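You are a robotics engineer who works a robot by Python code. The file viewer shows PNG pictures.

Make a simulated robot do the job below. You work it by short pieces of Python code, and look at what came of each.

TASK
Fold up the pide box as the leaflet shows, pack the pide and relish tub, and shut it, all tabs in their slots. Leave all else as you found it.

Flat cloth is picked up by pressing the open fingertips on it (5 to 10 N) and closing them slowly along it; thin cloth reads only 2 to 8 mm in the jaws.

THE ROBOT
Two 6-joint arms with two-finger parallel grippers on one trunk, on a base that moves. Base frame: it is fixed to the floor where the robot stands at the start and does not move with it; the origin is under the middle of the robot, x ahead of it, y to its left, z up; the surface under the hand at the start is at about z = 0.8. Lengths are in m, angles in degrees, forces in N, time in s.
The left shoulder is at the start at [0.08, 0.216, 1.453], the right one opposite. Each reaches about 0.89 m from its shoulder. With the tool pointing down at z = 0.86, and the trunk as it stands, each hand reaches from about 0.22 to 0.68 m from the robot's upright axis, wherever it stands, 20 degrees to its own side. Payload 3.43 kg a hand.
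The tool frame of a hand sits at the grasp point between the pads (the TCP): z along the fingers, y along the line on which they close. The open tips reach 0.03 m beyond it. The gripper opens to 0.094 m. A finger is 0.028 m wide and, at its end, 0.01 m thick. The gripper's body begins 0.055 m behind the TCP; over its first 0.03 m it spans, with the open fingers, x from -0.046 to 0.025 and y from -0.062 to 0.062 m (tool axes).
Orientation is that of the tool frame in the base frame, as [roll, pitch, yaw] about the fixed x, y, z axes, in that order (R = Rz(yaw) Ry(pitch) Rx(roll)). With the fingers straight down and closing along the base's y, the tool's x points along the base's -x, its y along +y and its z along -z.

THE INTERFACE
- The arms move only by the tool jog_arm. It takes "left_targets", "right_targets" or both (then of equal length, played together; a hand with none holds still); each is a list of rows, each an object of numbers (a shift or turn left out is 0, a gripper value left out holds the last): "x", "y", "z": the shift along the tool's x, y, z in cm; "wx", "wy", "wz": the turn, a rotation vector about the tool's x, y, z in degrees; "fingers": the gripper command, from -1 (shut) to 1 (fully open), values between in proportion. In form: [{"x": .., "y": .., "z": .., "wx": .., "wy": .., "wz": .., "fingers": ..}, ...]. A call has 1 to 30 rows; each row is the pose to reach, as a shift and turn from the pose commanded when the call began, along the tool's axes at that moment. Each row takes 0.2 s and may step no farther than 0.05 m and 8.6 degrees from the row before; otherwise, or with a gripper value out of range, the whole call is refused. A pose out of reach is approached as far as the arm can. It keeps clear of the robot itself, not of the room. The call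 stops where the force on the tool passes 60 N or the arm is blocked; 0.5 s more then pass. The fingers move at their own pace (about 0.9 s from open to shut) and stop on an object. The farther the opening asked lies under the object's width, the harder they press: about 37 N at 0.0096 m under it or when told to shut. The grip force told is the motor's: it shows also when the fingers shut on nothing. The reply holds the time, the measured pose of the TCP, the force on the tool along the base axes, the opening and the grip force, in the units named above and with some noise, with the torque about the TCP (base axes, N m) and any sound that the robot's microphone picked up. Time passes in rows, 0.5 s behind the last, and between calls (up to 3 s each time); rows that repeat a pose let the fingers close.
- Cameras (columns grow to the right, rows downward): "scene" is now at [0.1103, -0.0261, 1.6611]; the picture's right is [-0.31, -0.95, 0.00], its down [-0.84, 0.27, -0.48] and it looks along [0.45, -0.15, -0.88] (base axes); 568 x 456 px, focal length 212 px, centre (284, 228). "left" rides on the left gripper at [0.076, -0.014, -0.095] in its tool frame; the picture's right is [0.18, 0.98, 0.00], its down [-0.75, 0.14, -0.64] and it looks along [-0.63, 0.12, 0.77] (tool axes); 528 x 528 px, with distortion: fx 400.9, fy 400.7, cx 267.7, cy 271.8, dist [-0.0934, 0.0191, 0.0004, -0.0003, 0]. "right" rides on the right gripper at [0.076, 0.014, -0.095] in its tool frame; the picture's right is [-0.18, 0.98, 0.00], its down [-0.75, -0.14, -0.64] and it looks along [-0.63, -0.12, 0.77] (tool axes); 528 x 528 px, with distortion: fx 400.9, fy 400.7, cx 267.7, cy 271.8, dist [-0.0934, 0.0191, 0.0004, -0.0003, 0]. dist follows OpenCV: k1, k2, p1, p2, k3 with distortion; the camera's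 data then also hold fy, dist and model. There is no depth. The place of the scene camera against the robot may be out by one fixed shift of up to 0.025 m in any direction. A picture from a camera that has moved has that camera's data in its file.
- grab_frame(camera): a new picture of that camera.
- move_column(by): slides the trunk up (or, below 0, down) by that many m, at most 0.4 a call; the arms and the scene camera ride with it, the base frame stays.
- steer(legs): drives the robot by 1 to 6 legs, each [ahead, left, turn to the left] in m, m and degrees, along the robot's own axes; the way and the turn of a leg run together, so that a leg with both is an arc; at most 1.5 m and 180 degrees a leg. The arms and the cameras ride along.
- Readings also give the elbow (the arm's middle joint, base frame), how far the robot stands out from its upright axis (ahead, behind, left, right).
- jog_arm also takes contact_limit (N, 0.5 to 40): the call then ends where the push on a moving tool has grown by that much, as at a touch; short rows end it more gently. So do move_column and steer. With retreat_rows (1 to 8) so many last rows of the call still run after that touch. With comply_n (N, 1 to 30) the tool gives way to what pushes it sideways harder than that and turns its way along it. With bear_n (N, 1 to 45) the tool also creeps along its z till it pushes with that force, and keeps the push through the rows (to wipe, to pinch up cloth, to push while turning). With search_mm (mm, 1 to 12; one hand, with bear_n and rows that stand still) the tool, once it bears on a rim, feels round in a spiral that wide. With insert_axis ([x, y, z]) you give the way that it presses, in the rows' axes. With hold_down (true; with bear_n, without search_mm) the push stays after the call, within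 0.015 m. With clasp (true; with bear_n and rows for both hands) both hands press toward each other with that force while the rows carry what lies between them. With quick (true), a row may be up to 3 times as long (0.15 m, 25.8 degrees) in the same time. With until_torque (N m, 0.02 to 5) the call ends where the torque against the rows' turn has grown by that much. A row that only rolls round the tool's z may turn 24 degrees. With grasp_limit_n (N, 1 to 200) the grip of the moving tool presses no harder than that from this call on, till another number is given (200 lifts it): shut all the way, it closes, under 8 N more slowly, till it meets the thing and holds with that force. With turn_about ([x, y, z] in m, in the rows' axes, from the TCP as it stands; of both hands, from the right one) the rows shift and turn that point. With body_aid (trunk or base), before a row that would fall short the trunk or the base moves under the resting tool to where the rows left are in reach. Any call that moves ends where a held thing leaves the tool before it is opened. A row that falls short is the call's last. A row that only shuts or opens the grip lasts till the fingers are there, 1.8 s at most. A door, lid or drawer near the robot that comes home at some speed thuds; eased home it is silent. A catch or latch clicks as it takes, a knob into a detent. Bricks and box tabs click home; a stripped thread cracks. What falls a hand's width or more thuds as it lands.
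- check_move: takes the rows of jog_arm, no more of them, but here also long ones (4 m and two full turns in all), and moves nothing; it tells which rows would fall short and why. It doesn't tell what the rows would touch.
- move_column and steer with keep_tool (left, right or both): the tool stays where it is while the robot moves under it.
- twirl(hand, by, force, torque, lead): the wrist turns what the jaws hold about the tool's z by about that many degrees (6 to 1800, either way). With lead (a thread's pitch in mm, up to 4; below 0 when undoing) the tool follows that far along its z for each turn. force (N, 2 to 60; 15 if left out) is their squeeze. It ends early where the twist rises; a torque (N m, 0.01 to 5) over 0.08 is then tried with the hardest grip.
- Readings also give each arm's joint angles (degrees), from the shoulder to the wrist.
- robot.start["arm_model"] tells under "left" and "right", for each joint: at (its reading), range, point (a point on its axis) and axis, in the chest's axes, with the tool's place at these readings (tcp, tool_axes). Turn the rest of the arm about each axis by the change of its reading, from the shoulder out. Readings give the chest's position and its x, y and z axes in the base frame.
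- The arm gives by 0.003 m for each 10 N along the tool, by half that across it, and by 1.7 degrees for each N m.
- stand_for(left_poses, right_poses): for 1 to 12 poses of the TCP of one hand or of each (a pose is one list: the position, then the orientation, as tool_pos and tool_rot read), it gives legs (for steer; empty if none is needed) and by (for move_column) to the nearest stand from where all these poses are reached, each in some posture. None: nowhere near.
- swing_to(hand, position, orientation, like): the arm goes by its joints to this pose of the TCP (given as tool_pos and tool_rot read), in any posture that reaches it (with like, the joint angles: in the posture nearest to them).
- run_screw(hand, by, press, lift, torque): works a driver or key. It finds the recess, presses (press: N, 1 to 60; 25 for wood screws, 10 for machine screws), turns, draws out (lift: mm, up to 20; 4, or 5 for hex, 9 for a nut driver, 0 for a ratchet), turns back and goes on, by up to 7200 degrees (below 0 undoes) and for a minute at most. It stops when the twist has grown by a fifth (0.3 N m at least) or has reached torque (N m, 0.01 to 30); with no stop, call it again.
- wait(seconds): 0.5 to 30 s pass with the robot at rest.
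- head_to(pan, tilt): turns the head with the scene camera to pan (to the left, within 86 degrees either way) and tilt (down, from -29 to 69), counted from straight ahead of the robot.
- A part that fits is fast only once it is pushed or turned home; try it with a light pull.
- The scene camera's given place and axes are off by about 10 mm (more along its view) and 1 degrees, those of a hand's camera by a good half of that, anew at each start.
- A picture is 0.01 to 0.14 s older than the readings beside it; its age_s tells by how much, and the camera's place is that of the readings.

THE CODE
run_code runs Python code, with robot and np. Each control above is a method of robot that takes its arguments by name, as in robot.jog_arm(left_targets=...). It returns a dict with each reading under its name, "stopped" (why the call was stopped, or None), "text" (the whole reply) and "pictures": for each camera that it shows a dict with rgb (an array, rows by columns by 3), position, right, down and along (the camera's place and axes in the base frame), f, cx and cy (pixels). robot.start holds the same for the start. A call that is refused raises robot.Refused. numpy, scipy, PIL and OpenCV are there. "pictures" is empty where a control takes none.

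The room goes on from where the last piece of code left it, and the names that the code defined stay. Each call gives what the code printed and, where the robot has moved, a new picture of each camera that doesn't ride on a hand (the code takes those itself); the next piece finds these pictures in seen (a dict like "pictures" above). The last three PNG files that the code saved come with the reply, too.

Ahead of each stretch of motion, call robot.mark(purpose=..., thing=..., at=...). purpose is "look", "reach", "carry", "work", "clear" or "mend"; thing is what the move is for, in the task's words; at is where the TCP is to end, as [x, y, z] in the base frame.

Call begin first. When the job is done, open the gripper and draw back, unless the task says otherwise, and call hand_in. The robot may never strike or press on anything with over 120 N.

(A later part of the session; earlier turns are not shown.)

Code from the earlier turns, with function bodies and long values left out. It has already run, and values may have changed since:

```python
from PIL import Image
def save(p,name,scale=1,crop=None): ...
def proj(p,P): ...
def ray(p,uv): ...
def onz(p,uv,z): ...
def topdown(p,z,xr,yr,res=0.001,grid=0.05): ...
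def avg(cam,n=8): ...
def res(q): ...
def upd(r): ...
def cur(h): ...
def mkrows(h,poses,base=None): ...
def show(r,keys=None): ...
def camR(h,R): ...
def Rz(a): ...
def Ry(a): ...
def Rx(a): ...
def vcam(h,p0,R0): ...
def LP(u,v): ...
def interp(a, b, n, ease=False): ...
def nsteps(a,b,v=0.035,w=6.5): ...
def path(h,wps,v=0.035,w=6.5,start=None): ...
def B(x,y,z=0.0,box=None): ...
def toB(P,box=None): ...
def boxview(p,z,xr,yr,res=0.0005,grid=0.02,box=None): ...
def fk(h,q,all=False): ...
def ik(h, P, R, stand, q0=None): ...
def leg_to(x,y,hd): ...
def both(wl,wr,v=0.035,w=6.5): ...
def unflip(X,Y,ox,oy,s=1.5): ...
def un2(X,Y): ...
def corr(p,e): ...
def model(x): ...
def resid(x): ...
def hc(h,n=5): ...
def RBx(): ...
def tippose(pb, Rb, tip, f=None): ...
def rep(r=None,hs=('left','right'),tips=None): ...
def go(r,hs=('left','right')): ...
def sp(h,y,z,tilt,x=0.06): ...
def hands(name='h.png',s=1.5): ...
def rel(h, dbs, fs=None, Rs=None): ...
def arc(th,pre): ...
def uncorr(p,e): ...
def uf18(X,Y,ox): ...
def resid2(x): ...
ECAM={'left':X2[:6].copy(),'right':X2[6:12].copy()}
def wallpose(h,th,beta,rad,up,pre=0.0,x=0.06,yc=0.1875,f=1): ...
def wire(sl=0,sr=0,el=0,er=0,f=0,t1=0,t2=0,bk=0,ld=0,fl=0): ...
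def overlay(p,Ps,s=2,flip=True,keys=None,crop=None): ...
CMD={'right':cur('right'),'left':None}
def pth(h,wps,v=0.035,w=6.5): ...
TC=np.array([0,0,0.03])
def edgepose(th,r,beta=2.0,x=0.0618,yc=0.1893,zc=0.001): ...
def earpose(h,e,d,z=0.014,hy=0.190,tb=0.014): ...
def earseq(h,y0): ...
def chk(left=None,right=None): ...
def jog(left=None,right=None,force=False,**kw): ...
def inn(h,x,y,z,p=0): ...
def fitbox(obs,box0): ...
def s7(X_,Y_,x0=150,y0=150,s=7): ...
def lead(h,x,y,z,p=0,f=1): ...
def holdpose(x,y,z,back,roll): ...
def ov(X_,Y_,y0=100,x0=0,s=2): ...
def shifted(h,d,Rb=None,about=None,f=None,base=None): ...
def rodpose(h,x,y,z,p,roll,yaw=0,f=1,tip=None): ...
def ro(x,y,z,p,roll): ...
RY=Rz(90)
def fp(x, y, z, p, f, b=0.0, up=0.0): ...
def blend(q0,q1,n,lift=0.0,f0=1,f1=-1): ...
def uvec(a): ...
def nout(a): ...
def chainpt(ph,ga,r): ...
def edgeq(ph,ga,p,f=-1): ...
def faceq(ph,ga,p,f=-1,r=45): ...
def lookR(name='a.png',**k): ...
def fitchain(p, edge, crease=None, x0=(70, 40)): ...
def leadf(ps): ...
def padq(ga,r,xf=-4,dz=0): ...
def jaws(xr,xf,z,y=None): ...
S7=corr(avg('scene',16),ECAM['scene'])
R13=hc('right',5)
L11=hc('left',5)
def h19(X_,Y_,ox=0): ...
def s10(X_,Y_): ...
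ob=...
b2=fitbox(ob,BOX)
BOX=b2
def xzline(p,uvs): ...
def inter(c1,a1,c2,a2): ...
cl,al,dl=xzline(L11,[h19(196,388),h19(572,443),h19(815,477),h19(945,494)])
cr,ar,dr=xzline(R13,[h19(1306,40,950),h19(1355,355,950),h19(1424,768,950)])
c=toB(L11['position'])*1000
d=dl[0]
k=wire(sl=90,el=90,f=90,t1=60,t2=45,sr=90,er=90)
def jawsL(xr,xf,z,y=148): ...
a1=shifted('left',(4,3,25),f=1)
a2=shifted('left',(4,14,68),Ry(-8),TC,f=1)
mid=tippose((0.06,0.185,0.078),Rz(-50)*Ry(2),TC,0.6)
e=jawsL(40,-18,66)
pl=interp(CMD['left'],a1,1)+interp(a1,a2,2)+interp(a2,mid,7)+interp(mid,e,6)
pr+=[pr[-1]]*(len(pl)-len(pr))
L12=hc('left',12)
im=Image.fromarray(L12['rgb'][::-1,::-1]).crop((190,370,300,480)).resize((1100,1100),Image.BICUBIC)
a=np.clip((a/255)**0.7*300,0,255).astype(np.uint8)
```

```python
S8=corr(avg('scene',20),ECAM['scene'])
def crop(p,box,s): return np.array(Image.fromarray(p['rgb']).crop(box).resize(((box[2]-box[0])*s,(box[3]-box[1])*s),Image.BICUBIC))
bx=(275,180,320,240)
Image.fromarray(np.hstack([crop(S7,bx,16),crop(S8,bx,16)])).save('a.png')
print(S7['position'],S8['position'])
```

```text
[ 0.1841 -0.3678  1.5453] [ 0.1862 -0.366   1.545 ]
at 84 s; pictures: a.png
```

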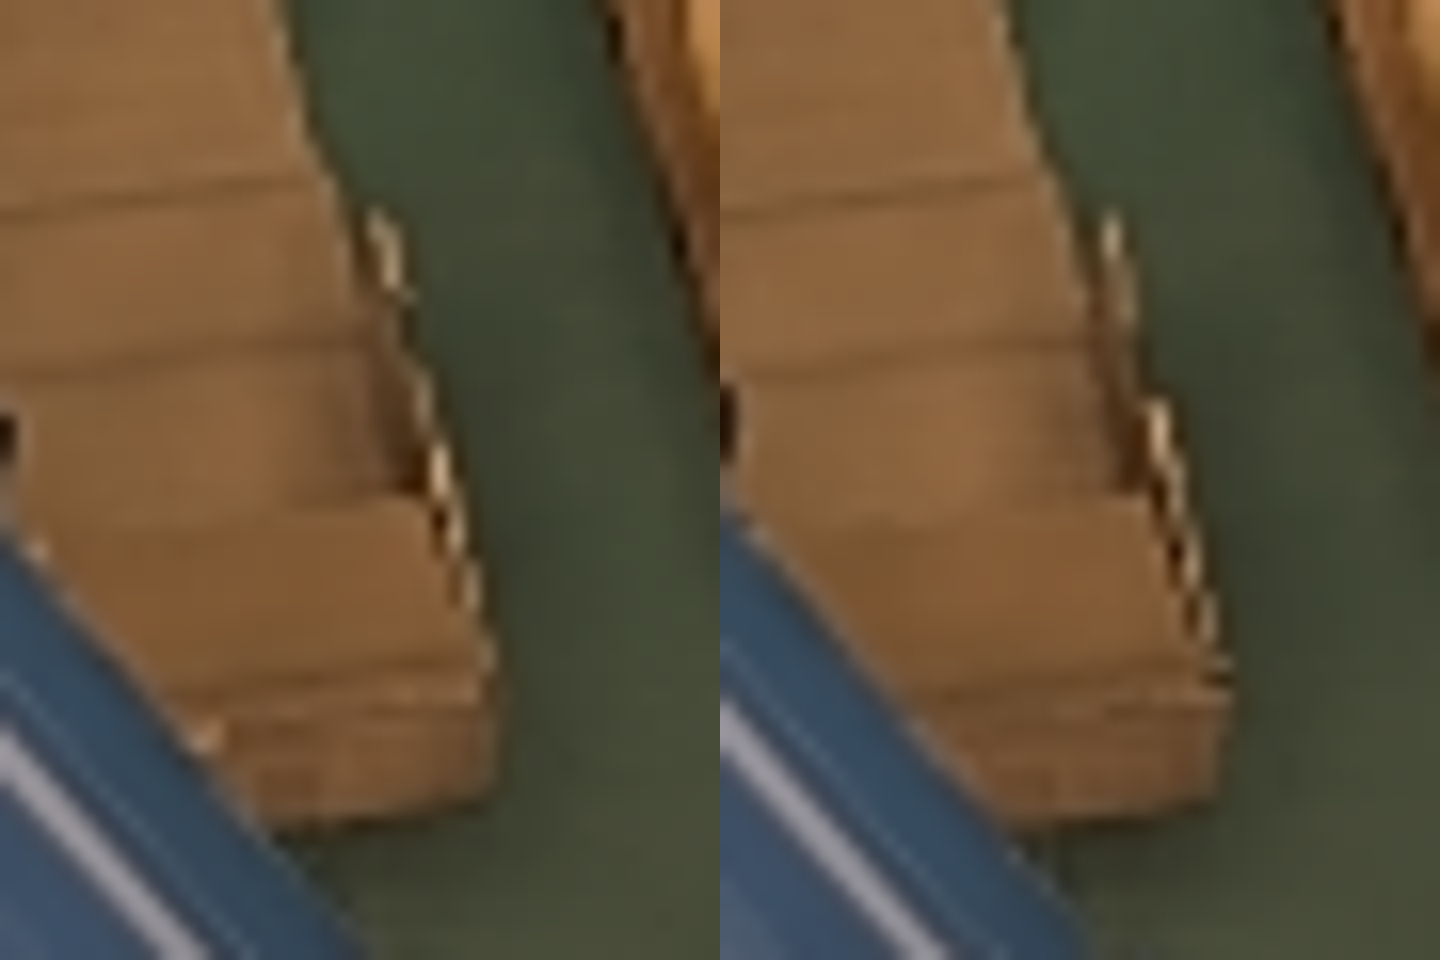

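```python
BOX['o']=B(-0.0025,-0.002,0)
rep()
jog(left=[jawsL(41,-17,59,149),jawsL(41,-17,53,149)],quiet=True)
robot.mark(purpose='mend',thing='pide box right side wall',at=jaws(42,-15,42,y=-204)[0].tolist())
wp=[jaws(42,-15,62,y=24),jaws(42,-15,72,y=0),jaws(42,-15,72,y=-205),jaws(42,-15,62,y=-222),jaws(42,-15,43,y=-216)]
jog(right=pth('right',wp,v=0.042))
R14=hc('right',8)
Image.fromarray(overlay(R14,[wire(sl=90,el=90,f=87,t1=85,t2=8,sr=89,er=90)],crop=(0,100,528,528))).save('a.png')
Image.fromarray(boxview(R14,0.056,(-0.025,0.08),(-0.21,-0.1),res=0.0001,grid=0.005)).save('b.png');print(toB(R14['position'])*1000)
```

```text
left tcp [ 11.5 148.8  96.3] tip+ [ 40.6 149.   66.2] tip- [-17.7 149.1  66.4] rot [ -0.2   0.5 -90.1] Fb [-0.5  0.1  0. ] Tb [ 0.01 -0.01  0.04] op 0.0583 gf 0.1
right tcp [13.5 27.6 83.2] tip+ [-14.5  27.8  52.8] tip- [42.4 27.8 53.7] rot [-0.9 -0.5 90. ] Fb [-0.7  1.4  5.7] Tb [ 0.02 -0.14  0.04] op 0.0569 gf 0.1
t 86.7 stopped: None
left tcp [ 12.4 149.4  83.7] tip+ [ 41.6 149.4  53.8] tip- [-16.7 149.3  53.6] rot [  0.1   0.  -89.9] Fb [-1.   0.8  4.7] Tb [ 0.04 -0.11  0.03] op 0.0583 gf 0.1
right tcp [  11.3 -221.1   68.2] tip+ [ -16.9 -221.    38. ] tip- [  40.1 -220.9   38.5] rot [-0.5 -0.2 90. ] Fb [ 0.3 -0.2  0.3] Tb [-0.01  0.    0.01] op 0.057 gf 0.0
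  > stops so far: 1, the hardest at 61 N
[  -8.1523 -303.0812  158.824 ]
at 87 s; pictures: scene, a.png, b.png
```

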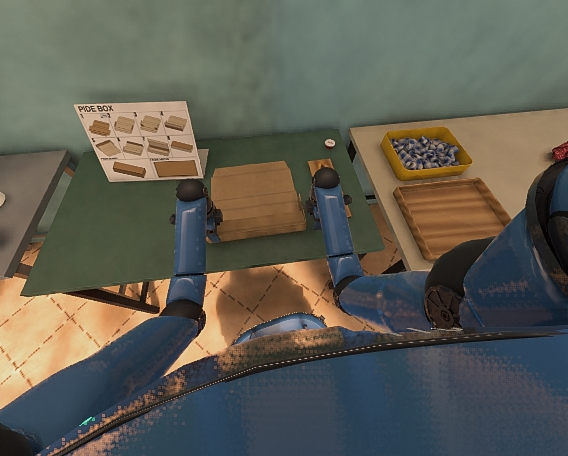

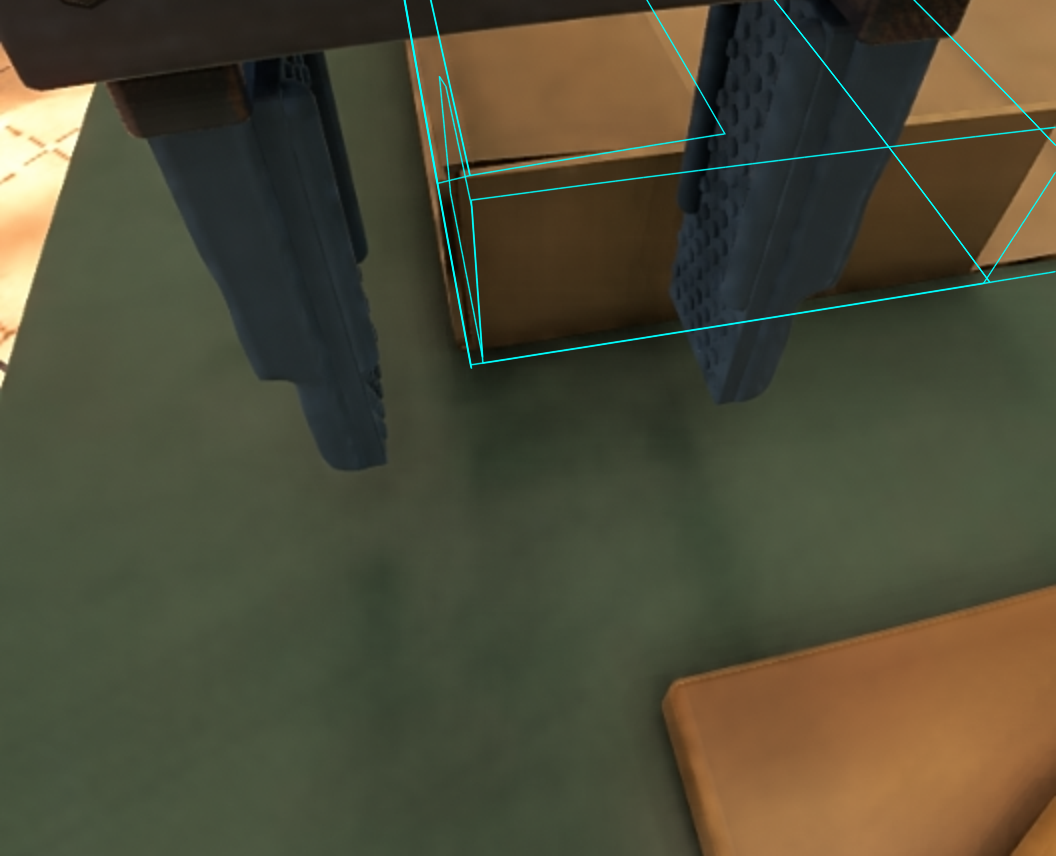

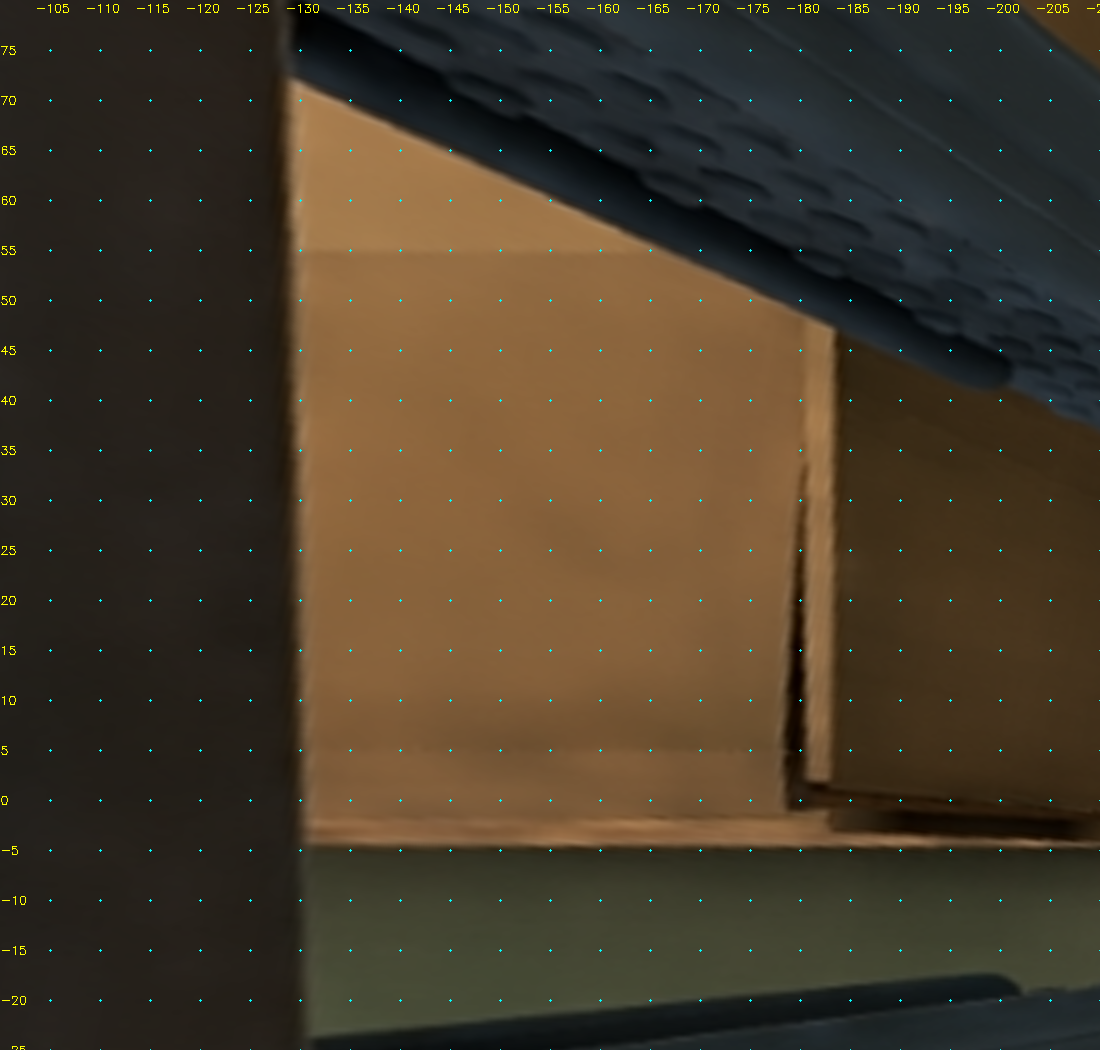

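```python
CMD['right']=cur('right')
jog(right=[jaws(41,-16,42,y=-206)]+[jaws(41,-16,42,y=y) for y in np.arange(-204,-193,1.5)],contact_limit=2.5)
R14=hc('right',8)
Image.fromarray(overlay(R14,[wire(sl=90,el=90,f=87,t1=85,t2=8,sr=89,er=90)],keys=['sr'],crop=(0,100,528,528))).save('a.png')
```

```text
t 88.8 stopped: stopped in row 6 (right hand): the force on the tool changed by as much as was asked; the commanded pose now lies on the row's line, as far along as the tool got
left tcp [ 13.3 148.1  85.1] tip+ [ 42.5 148.3  55.2] tip- [-15.8 148.2  55. ] rot [  0.1   0.2 -89.9] Fb [-1.3  0.9  4.4] Tb [ 0.02 -0.09  0.04] op 0.0583 gf 0.1
right tcp [  12.8 -198.1   73.5] tip+ [ -15.7 -198.2   43.5] tip- [  41.3 -198.1   43.5] rot [ 0.   0.2 90. ] Fb [-0.1 -2.1 -0.1] Tb [ 0.01  0.01 -0.06] op 0.057 gf 0.2
  > stops so far: 1, the hardest at 61 N
  > stopped in row 6 (right hand): the force on the tool changed by as much as was asked; the commanded pose now lies on the row's line, as far along as the tool got
at 89 s; pictures: scene, a.png
```

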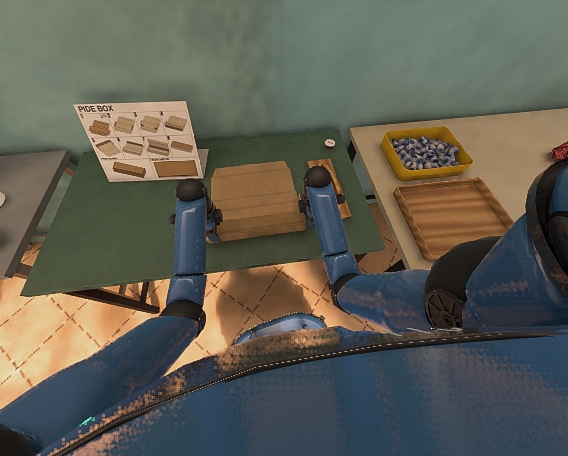

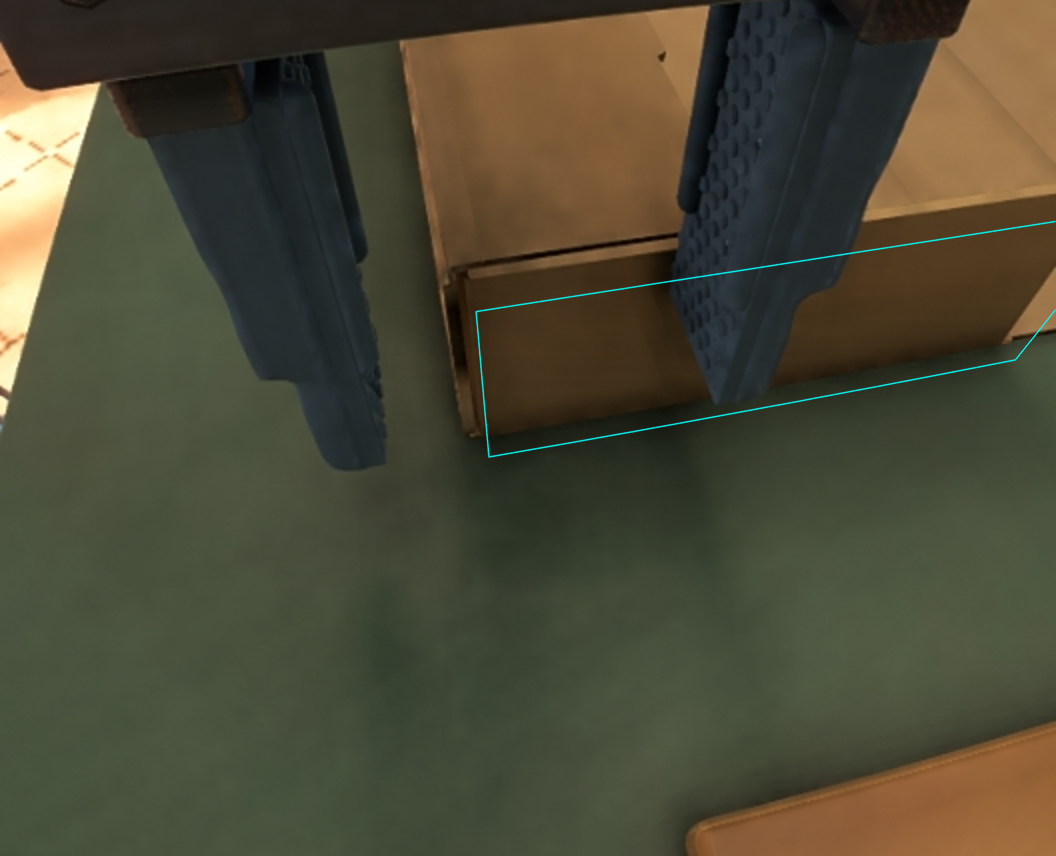

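```python
robot.mark(purpose='work',thing='pide box inner wall',at=jawsL(8,-3,22)[0].tolist())
jog(left=[jawsL(41,-17,z,149) for z in [57.5,57.5,54]],quiet=True)
jog(left=[jawsL(xr,xr-58,z,149) for xr,z in [(41,49),(40,44),(39,39),(37,34)]],contact_limit=22)
L13=hc('left',4);Image.fromarray(overlay(L13,[wire(sl=90,el=90,f=87,t1=88,t2=30,sr=90,er=90)],keys=['in','f'],crop=(0,100,528,528))).save('a.png')
```

```text
t 90.9 stopped: None
left tcp [ 10.5 150.4  69. ] tip+ [ 40.2 150.4  39.5] tip- [-18.1 150.4  38.5] rot [  1.   0. -90.] Fb [-0.2 -1.4 12.3] Tb [-0.05 -0.33  0.02] op 0.0583 gf 0.3
right tcp [  11.8 -197.5   74.7] tip+ [ -16.6 -197.6   44.7] tip- [  40.4 -197.5   44.7] rot [-0.1  0.1 90. ] Fb [ 0.1  0.2 -0.5] Tb [0.02 0.   0.02] op 0.057 gf 0.0
  > stops so far: 1, the hardest at 61 N
at 91 s; pictures: scene, a.png
```

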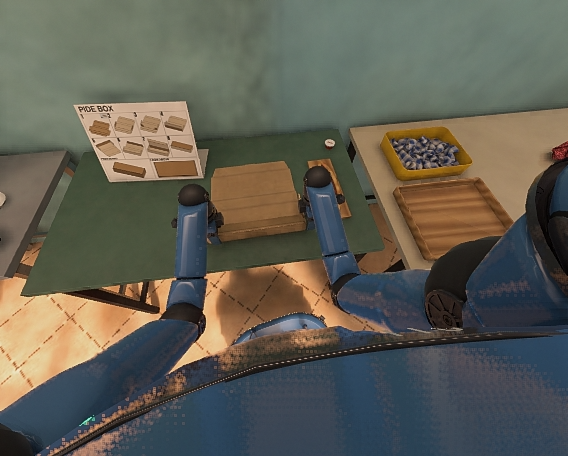

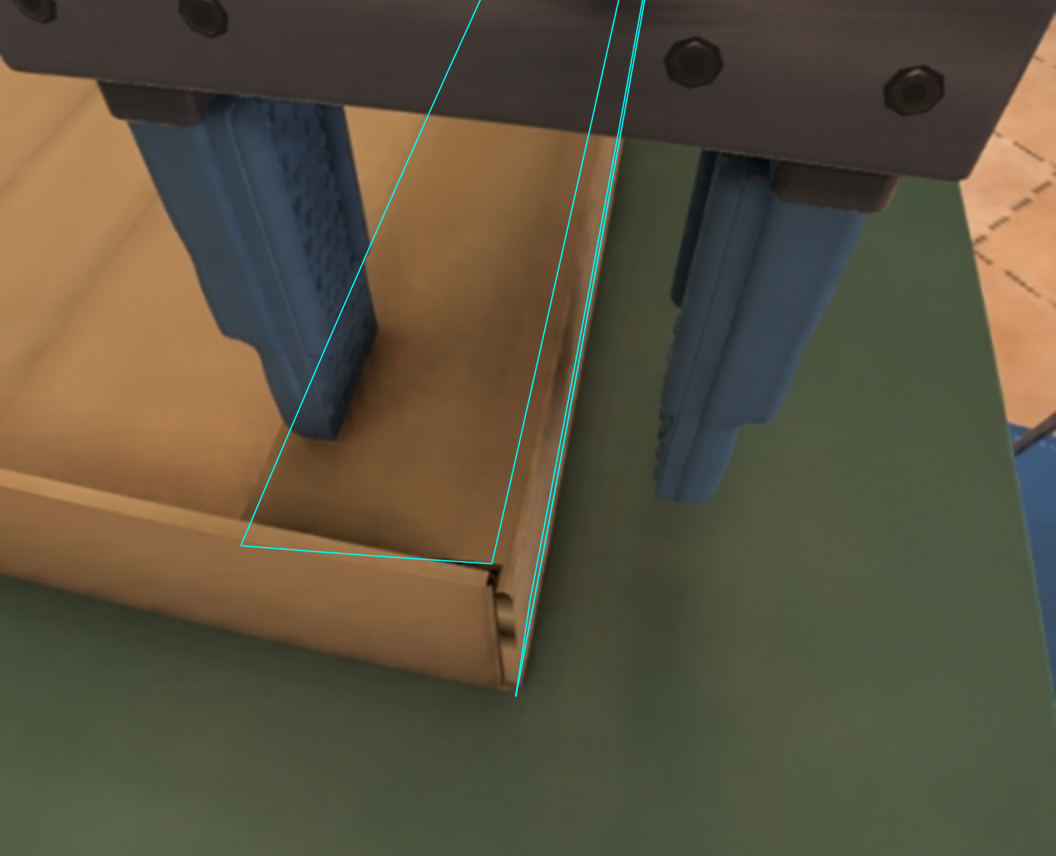

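```python
seq=[(35,-13,30),(31.5,-8,26),(27,-5,22.5),(22,-3.5,19.5),(17,-3,18),(12,-2.5,17)]
jog(left=[jawsL(xr,xf,z,149.5) for xr,xf,z in seq]+[jawsL(12,-2.5,17,149.5)],contact_limit=25)
L13=hc('left',4);R14=hc('right',4)
Image.fromarray(np.hstack([L13['rgb'][::-1,::-1],R14['rgb'][::-1,::-1]])[100:]).resize((1900,770),Image.LANCZOS).save('a.png')
```

```text
t 92.4 stopped: None
left tcp [  8.1 149.8  59.9] tip+ [ 17.8 149.8  30. ] tip- [ -0.9 149.9  29.8] rot [  0.7  -0.  -90.2] Fb [-0.3  2.1 28. ] Tb [-0.02  0.12 -0.05] op 0.0187 gf 17.1
right tcp [  11.4 -197.5   74.9] tip+ [ -17.  -197.6   44.9] tip- [  40.  -197.5   44.9] rot [-0.1  0.1 90. ] Fb [ 0.2  0.7 -0.5] Tb [-0.01 -0.02 -0.01] op 0.057 gf 0.0
  > stops so far: 1, the hardest at 61 N
at 93 s; pictures: scene, a.png
```

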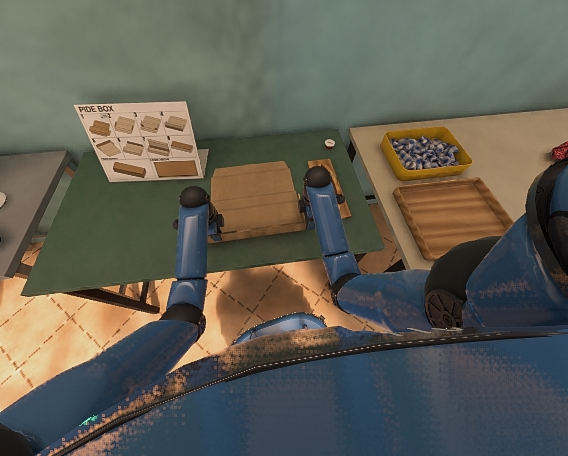

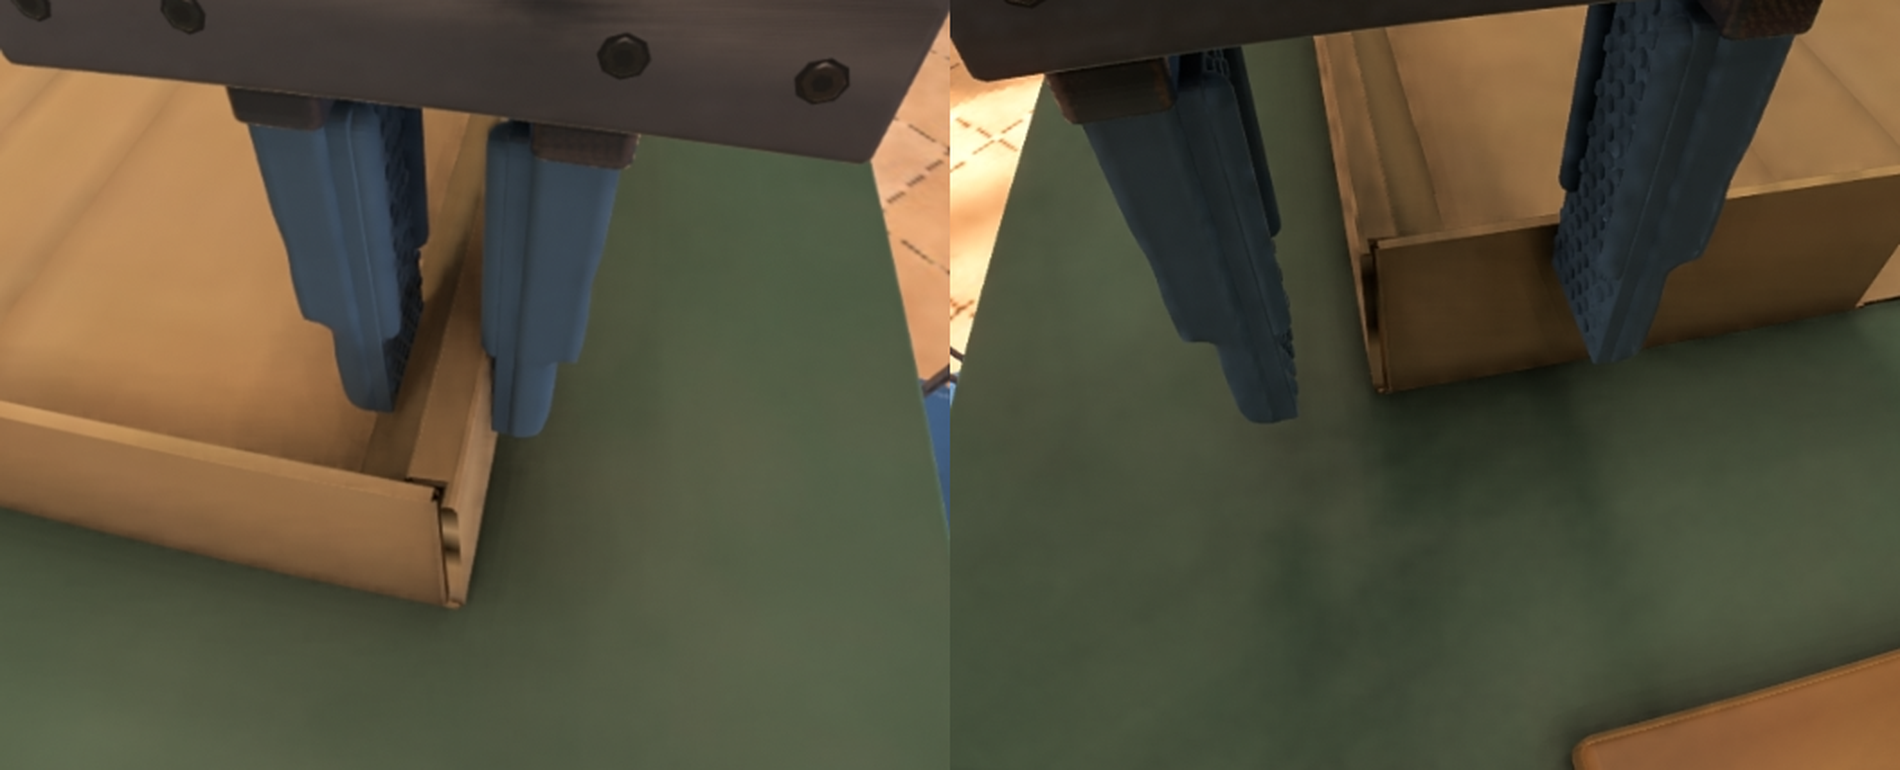

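```python
def pinL(xc,z,f,y=149.5): return tippose((xc/1000,y/1000,z/1000),Rz(-90),TC,f)
jog(left=[pinL(5.5,22,-0.7),pinL(5.5,26,-0.74),pinL(4.8,27,-0.85),pinL(4,27,-1),pinL(3.7,27,-1),pinL(3.7,27,-1),pinL(3.7,27,-1)],grasp_limit_n=30)
L13=hc('left',4);R14=hc('right',4)
Image.fromarray(np.hstack([L13['rgb'][::-1,::-1],R14['rgb'][::-1,::-1]])[100:]).resize((1900,770),Image.LANCZOS).save('a.png')
```

```text
t 94.1 stopped: None
left tcp [  6.2 148.9  61.2] tip+ [ 15.8 148.9  31.3] tip- [ -2.5 148.9  31.1] rot [  0.8   0.  -90. ] Fb [ 2.2 -0.7  5.6] Tb [-0.08 -0.35  0.12] op 0.0183 gf 27.9
right tcp [  11.2 -197.9   74.4] tip+ [ -17.3 -198.    44.4] tip- [  39.7 -197.9   44.4] rot [ 0.   0.2 90. ] Fb [ 0.8 -1.3  0.9] Tb [-0.03 -0.01 -0.01] op 0.057 gf 0.1
  > stops so far: 1, the hardest at 61 N
at 94 s; pictures: scene, a.png
```

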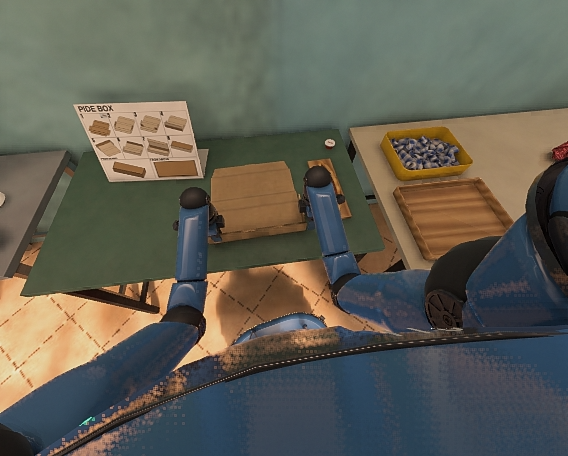

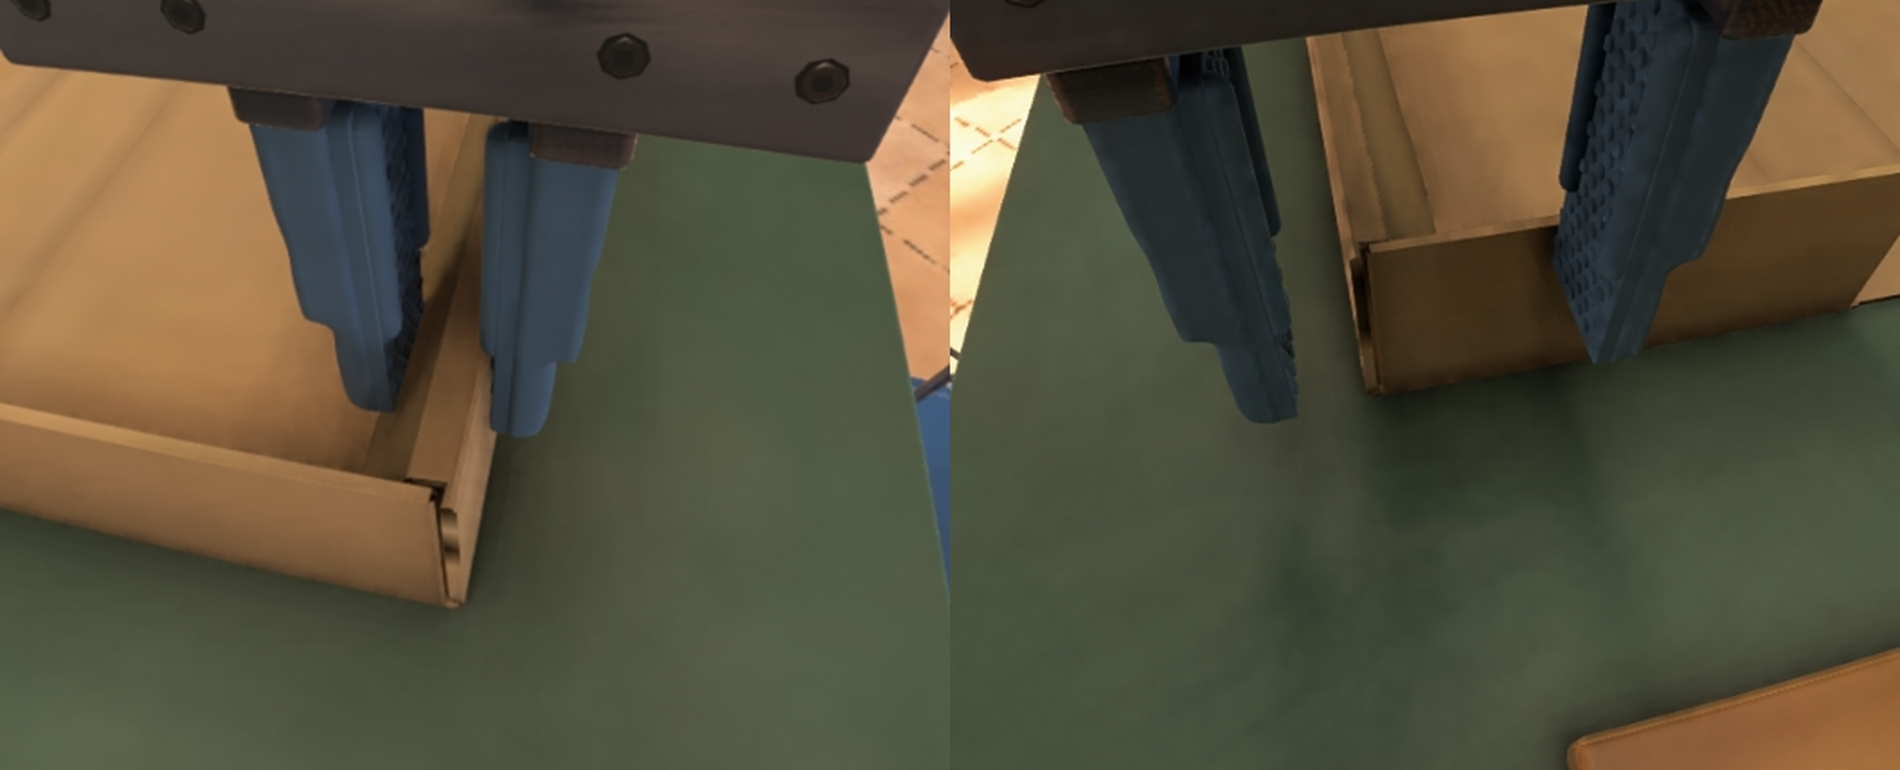

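```python
robot.mark(purpose='reach',thing='pide box inner wall, right tab',at=jaws(35,-13,8,y=-104)[0].tolist())
CMD['right']=cur('right')
wp=[jaws(41,-16,52,y=-202),jaws(40,-15,69,y=-196),jaws(37,-14,68,y=-125),jaws(36,-14,52,y=-104)]
jog(right=pth('right',wp,v=0.04))
R15=hc('right',5)
Image.fromarray(overlay(R15,[wire(sl=90,el=90,f=90,t1=90,t2=70,sr=90,er=90)],crop=(0,100,528,528))).save('a.png')
```

```text
t 96.6 stopped: None
left tcp [  6.  148.8  61.3] tip+ [ 15.5 148.8  31.4] tip- [ -2.6 148.8  31.2] rot [  0.9   0.  -90. ] Fb [ 1.4 -0.2  5.7] Tb [ 0.04 -0.41  0.09] op 0.0182 gf 27.5
right tcp [   8.5 -100.6   83.4] tip+ [ -16.5 -100.4   53.4] tip- [  33.6 -100.4   53.4] rot [-0.  -0.4 90. ] Fb [-0.7  0.4 -0.2] Tb [-0.01  0.    0.  ] op 0.0501 gf 0.1
  > stops so far: 1, the hardest at 61 N
at 97 s; pictures: scene, a.png
```

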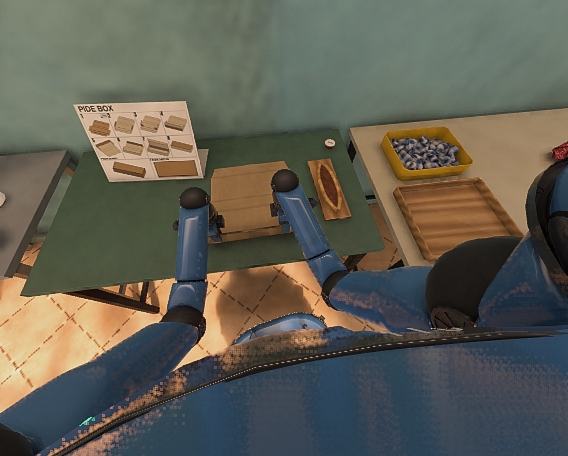

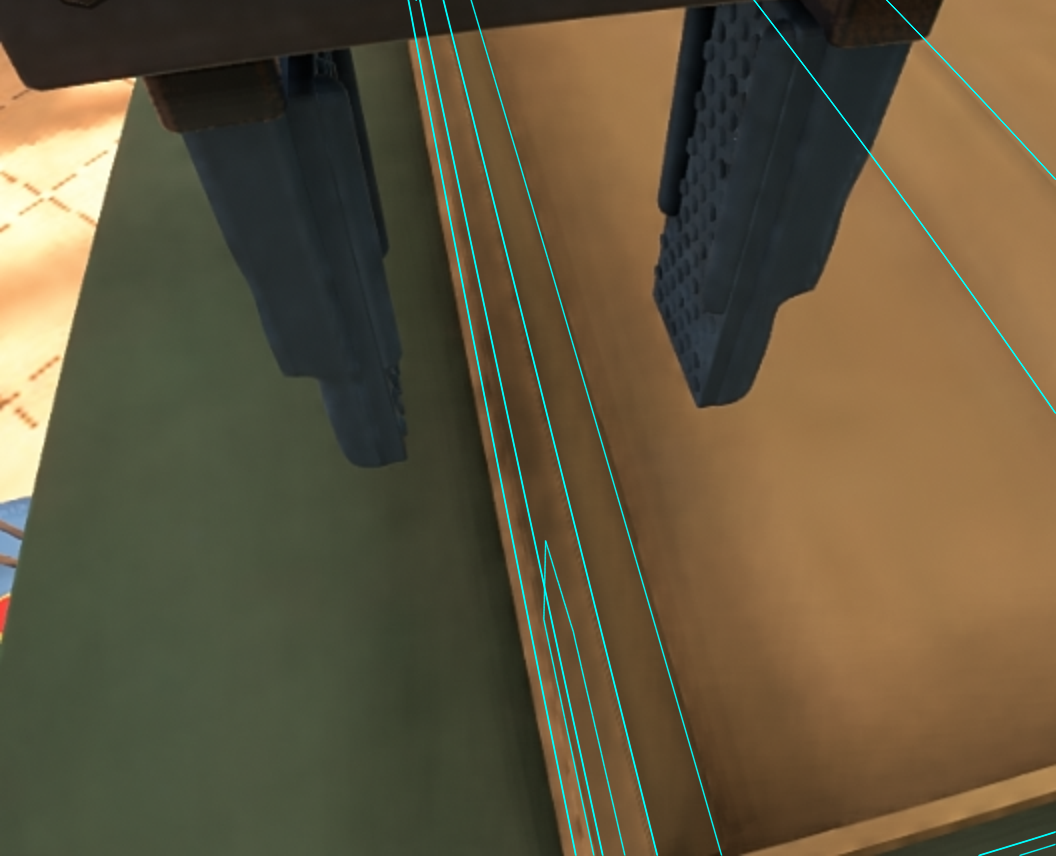

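```python
def pinR(xc,z,w,y=-102): return tippose((xc/1000,y/1000,z/1000),RY,TC,w/47-1)
jog(right=[pinR(11,36,50),pinR(11.5,20,46),pinR(11,11,38),pinR(10.5,11,28),pinR(10.5,11,22),pinR(10,11,22)],grasp_limit_n=36)
robot.mark(purpose='work',thing='pide box inner wall tabs',at=pinR(3,11,10)[0].tolist())
lf=32/47-1
jog(left=[pinL(6.2,31.5,lf,149)]*7,right=[pinR(10,11,20),pinR(9,11.5,14),pinR(7,12,8),pinR(5,12,0),pinR(3.5,12,0),pinR(3,12,0),pinR(3,12,0)],grasp_limit_n=36)
L13=hc('left',4);R14=hc('right',4)
Image.fromarray(np.hstack([L13['rgb'][::-1,::-1],R14['rgb'][::-1,::-1]])[100:]).resize((1900,770),Image.LANCZOS).save('a.png')
```

```text
t 98.6 stopped: None
left tcp [  5.9 148.8  61.5] tip+ [ 15.1 148.8  31.7] tip- [ -2.2 148.8  31.3] rot [  1.1   0.  -90. ] Fb [ 2.3 -0.2  7.7] Tb [ 0.07 -0.4   0.15] op 0.0173 gf 25.1
right tcp [  10.7 -101.7   38.2] tip+ [  -2.3 -101.7    8. ] tip- [  24.6 -101.7    8.4] rot [-0.9 -0.1 90.1] Fb [-0.8  1.7  0.4] Tb [-0.05 -0.45  0.03] op 0.0269 gf 17.6
  > stops so far: 1, the hardest at 61 N
t 100.1 stopped: None
left tcp [  6.6 149.6  61.5] tip+ [ 22.8 149.7  31.5] tip- [ -9.8 149.7  31.5] rot [ -0.1   0.2 -89.9] Fb [0.  0.  0.2] Tb [ 0.    0.01 -0.01] op 0.0326 gf 0.1
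right tcp [   4.4 -104.3   44.5] tip+ [  -3.5 -104.3   14.2] tip- [  14.3 -104.3   14.8] rot [-1.9  0.1 90. ] Fb [ 0.8 -0.6  5.7] Tb [-0.18 -0.92  0.07] op 0.0178 gf 33.1
  > stops so far: 1, the hardest at 61 N
at 100 s; pictures: scene, a.png
```

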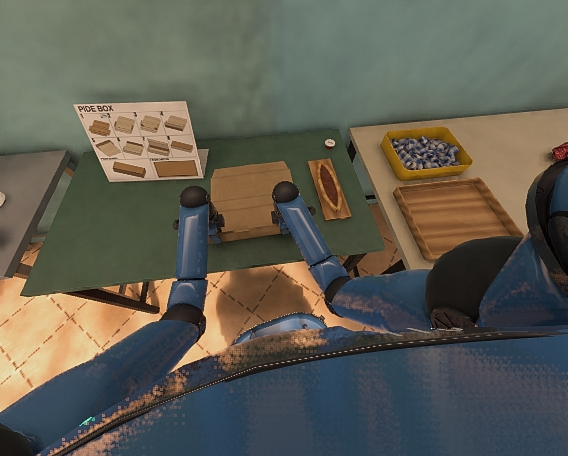

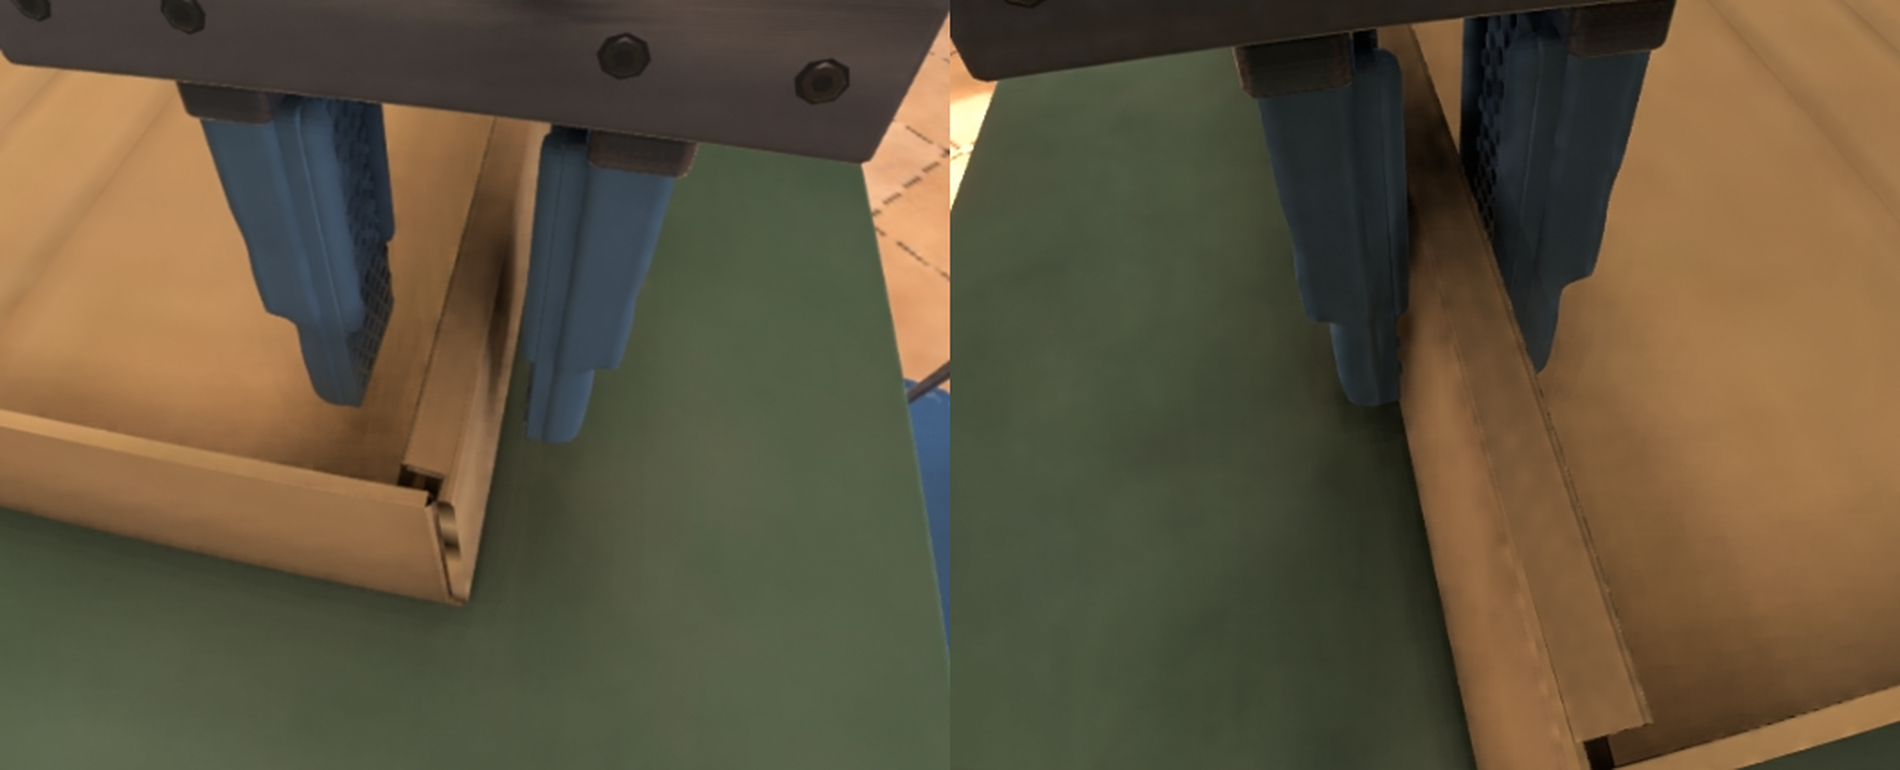

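```python
CMD['left']=cur('left')
w36=36/47-1
jog(left=[pinL(7,24,w36,136),pinL(7.5,14,w36,120),pinL(7,10,28/47-1,108),pinL(6,10,18/47-1,106),pinL(4.5,10,-1,106),pinL(3.5,10,-1,106),pinL(3,9.5,-1,106),pinL(3,9,-1,106),pinL(3,9,-1,106)],
    right=[pinR(3,z,0,-103) for z in [12,12,11.5,11,10.5,10,9.5,9,9]],grasp_limit_n=200)
L13=hc('left',4);R14=hc('right',4)
Image.fromarray(np.hstack([L13['rgb'][::-1,::-1],R14['rgb'][::-1,::-1]])[100:]).resize((1900,770),Image.LANCZOS).save('a.png')
```

```text
t 102.0 stopped: None
left tcp [  4.3 108.9  37.5] tip+ [ 12.3 109.1   7.6] tip- [ -2.7 109.1   7.4] rot [  0.9   0.3 -89.9] Fb [ 1.5  9.  -0.3] Tb [ 0.12 -0.38 -0.04] op 0.015 gf 36.7
right tcp [   3.9 -105.3   40.6] tip+ [  -2.6 -105.3   10.5] tip- [  11.7 -105.4   10.7] rot [-1.1  0.1 89.8] Fb [-2.4 -9.2 11. ] Tb [-0.07 -0.39  0.1 ] op 0.0143 gf 37.1
  > stops so far: 1, the hardest at 61 N
at 102 s; pictures: scene, a.png
```

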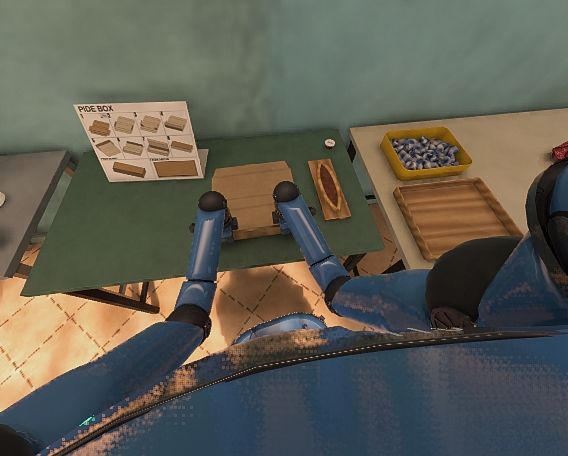

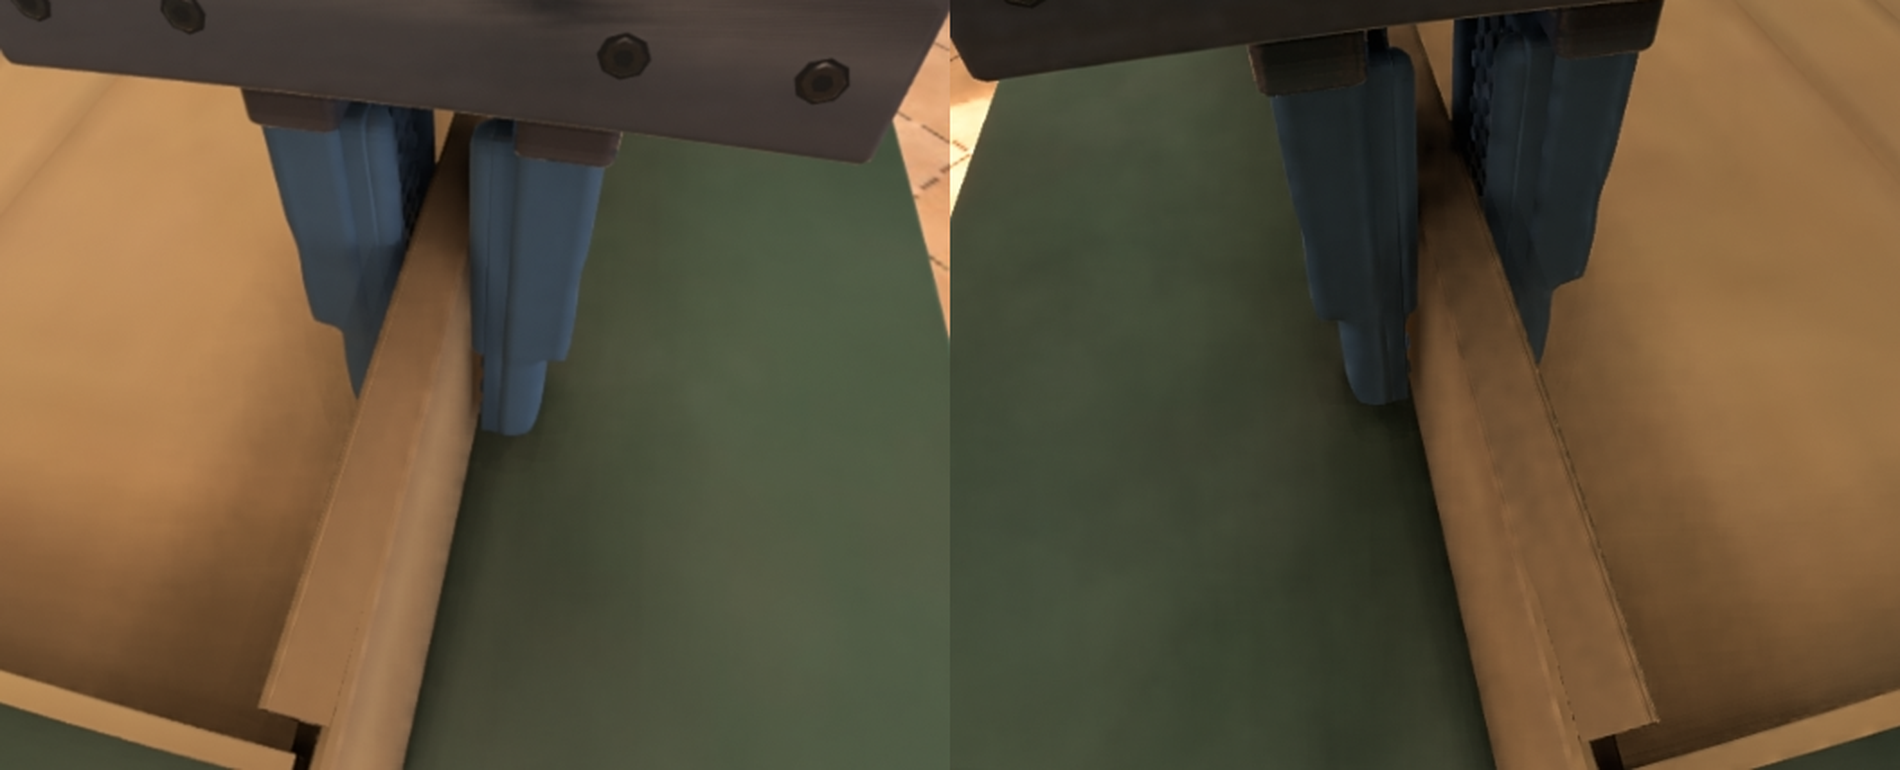

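```python
robot.mark(purpose='work',thing='pide box inner wall tabs',at=pinR(3,12,10)[0].tolist())
jog(left=[pinL(3.5,9.5,-1,108.5)]*3,right=[pinR(3,12.5,0,-105.5)]*3,learn=0)
go(robot.wait(seconds=2))
L13=hc('left',6);R14=hc('right',6)
Image.fromarray(np.hstack([np.array(Image.fromarray(L13['rgb'][::-1,::-1]).crop((100,400,260,528)).resize((960,768),Image.BICUBIC)),np.array(Image.fromarray(R14['rgb'][::-1,::-1]).crop((270,400,430,528)).resize((960,768),Image.BICUBIC))])).save('a.png')
print(toB(L13['position'])*1000,toB(R14['position'])*1000)
```

```text
t 102.7 stopped: None
left tcp [  2.7 108.1  39.9] tip+ [ 10.1 108.2  10. ] tip- [ -4.1 108.2   9.8] rot [  0.6   0.2 -90. ] Fb [ 1.6 -2.1 -0.1] Tb [ 0.23 -0.23  0.01] op 0.0142 gf 34.6
right tcp [   2.8 -105.3   41.7] tip+ [  -3.8 -105.3   11.6] tip- [  10.1 -105.4   11.8] rot [-0.7  0.  89.7] Fb [-1.1  1.5  4.4] Tb [-0.12 -0.25  0.01] op 0.0139 gf 35.3
  > stops so far: 1, the hardest at 61 N
t 105.0 stopped: None
left tcp [  3.  110.   40.7] tip+ [  9.8 110.1  10.7] tip- [ -3.3 110.1  10.7] rot [  0.3   0.3 -90. ] Fb [-0.4 -3.3  0.2] Tb [ 0.22 -0.04  0.  ] op 0.0131 gf 31.5
right tcp [   3.  -104.9   42.2] tip+ [  -3.3 -104.9   12.2] tip- [   9.7 -104.9   12.2] rot [-0.3  0.1 89.7] Fb [-0.9  2.   3.3] Tb [-0.1  -0.09  0.03] op 0.013 gf 32.8
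  > stops so far: 1, the hardest at 61 N
[-16.9657 188.1324 140.7201] [ -14.8078 -186.692   131.6681]
at 105 s; pictures: scene, a.png
```

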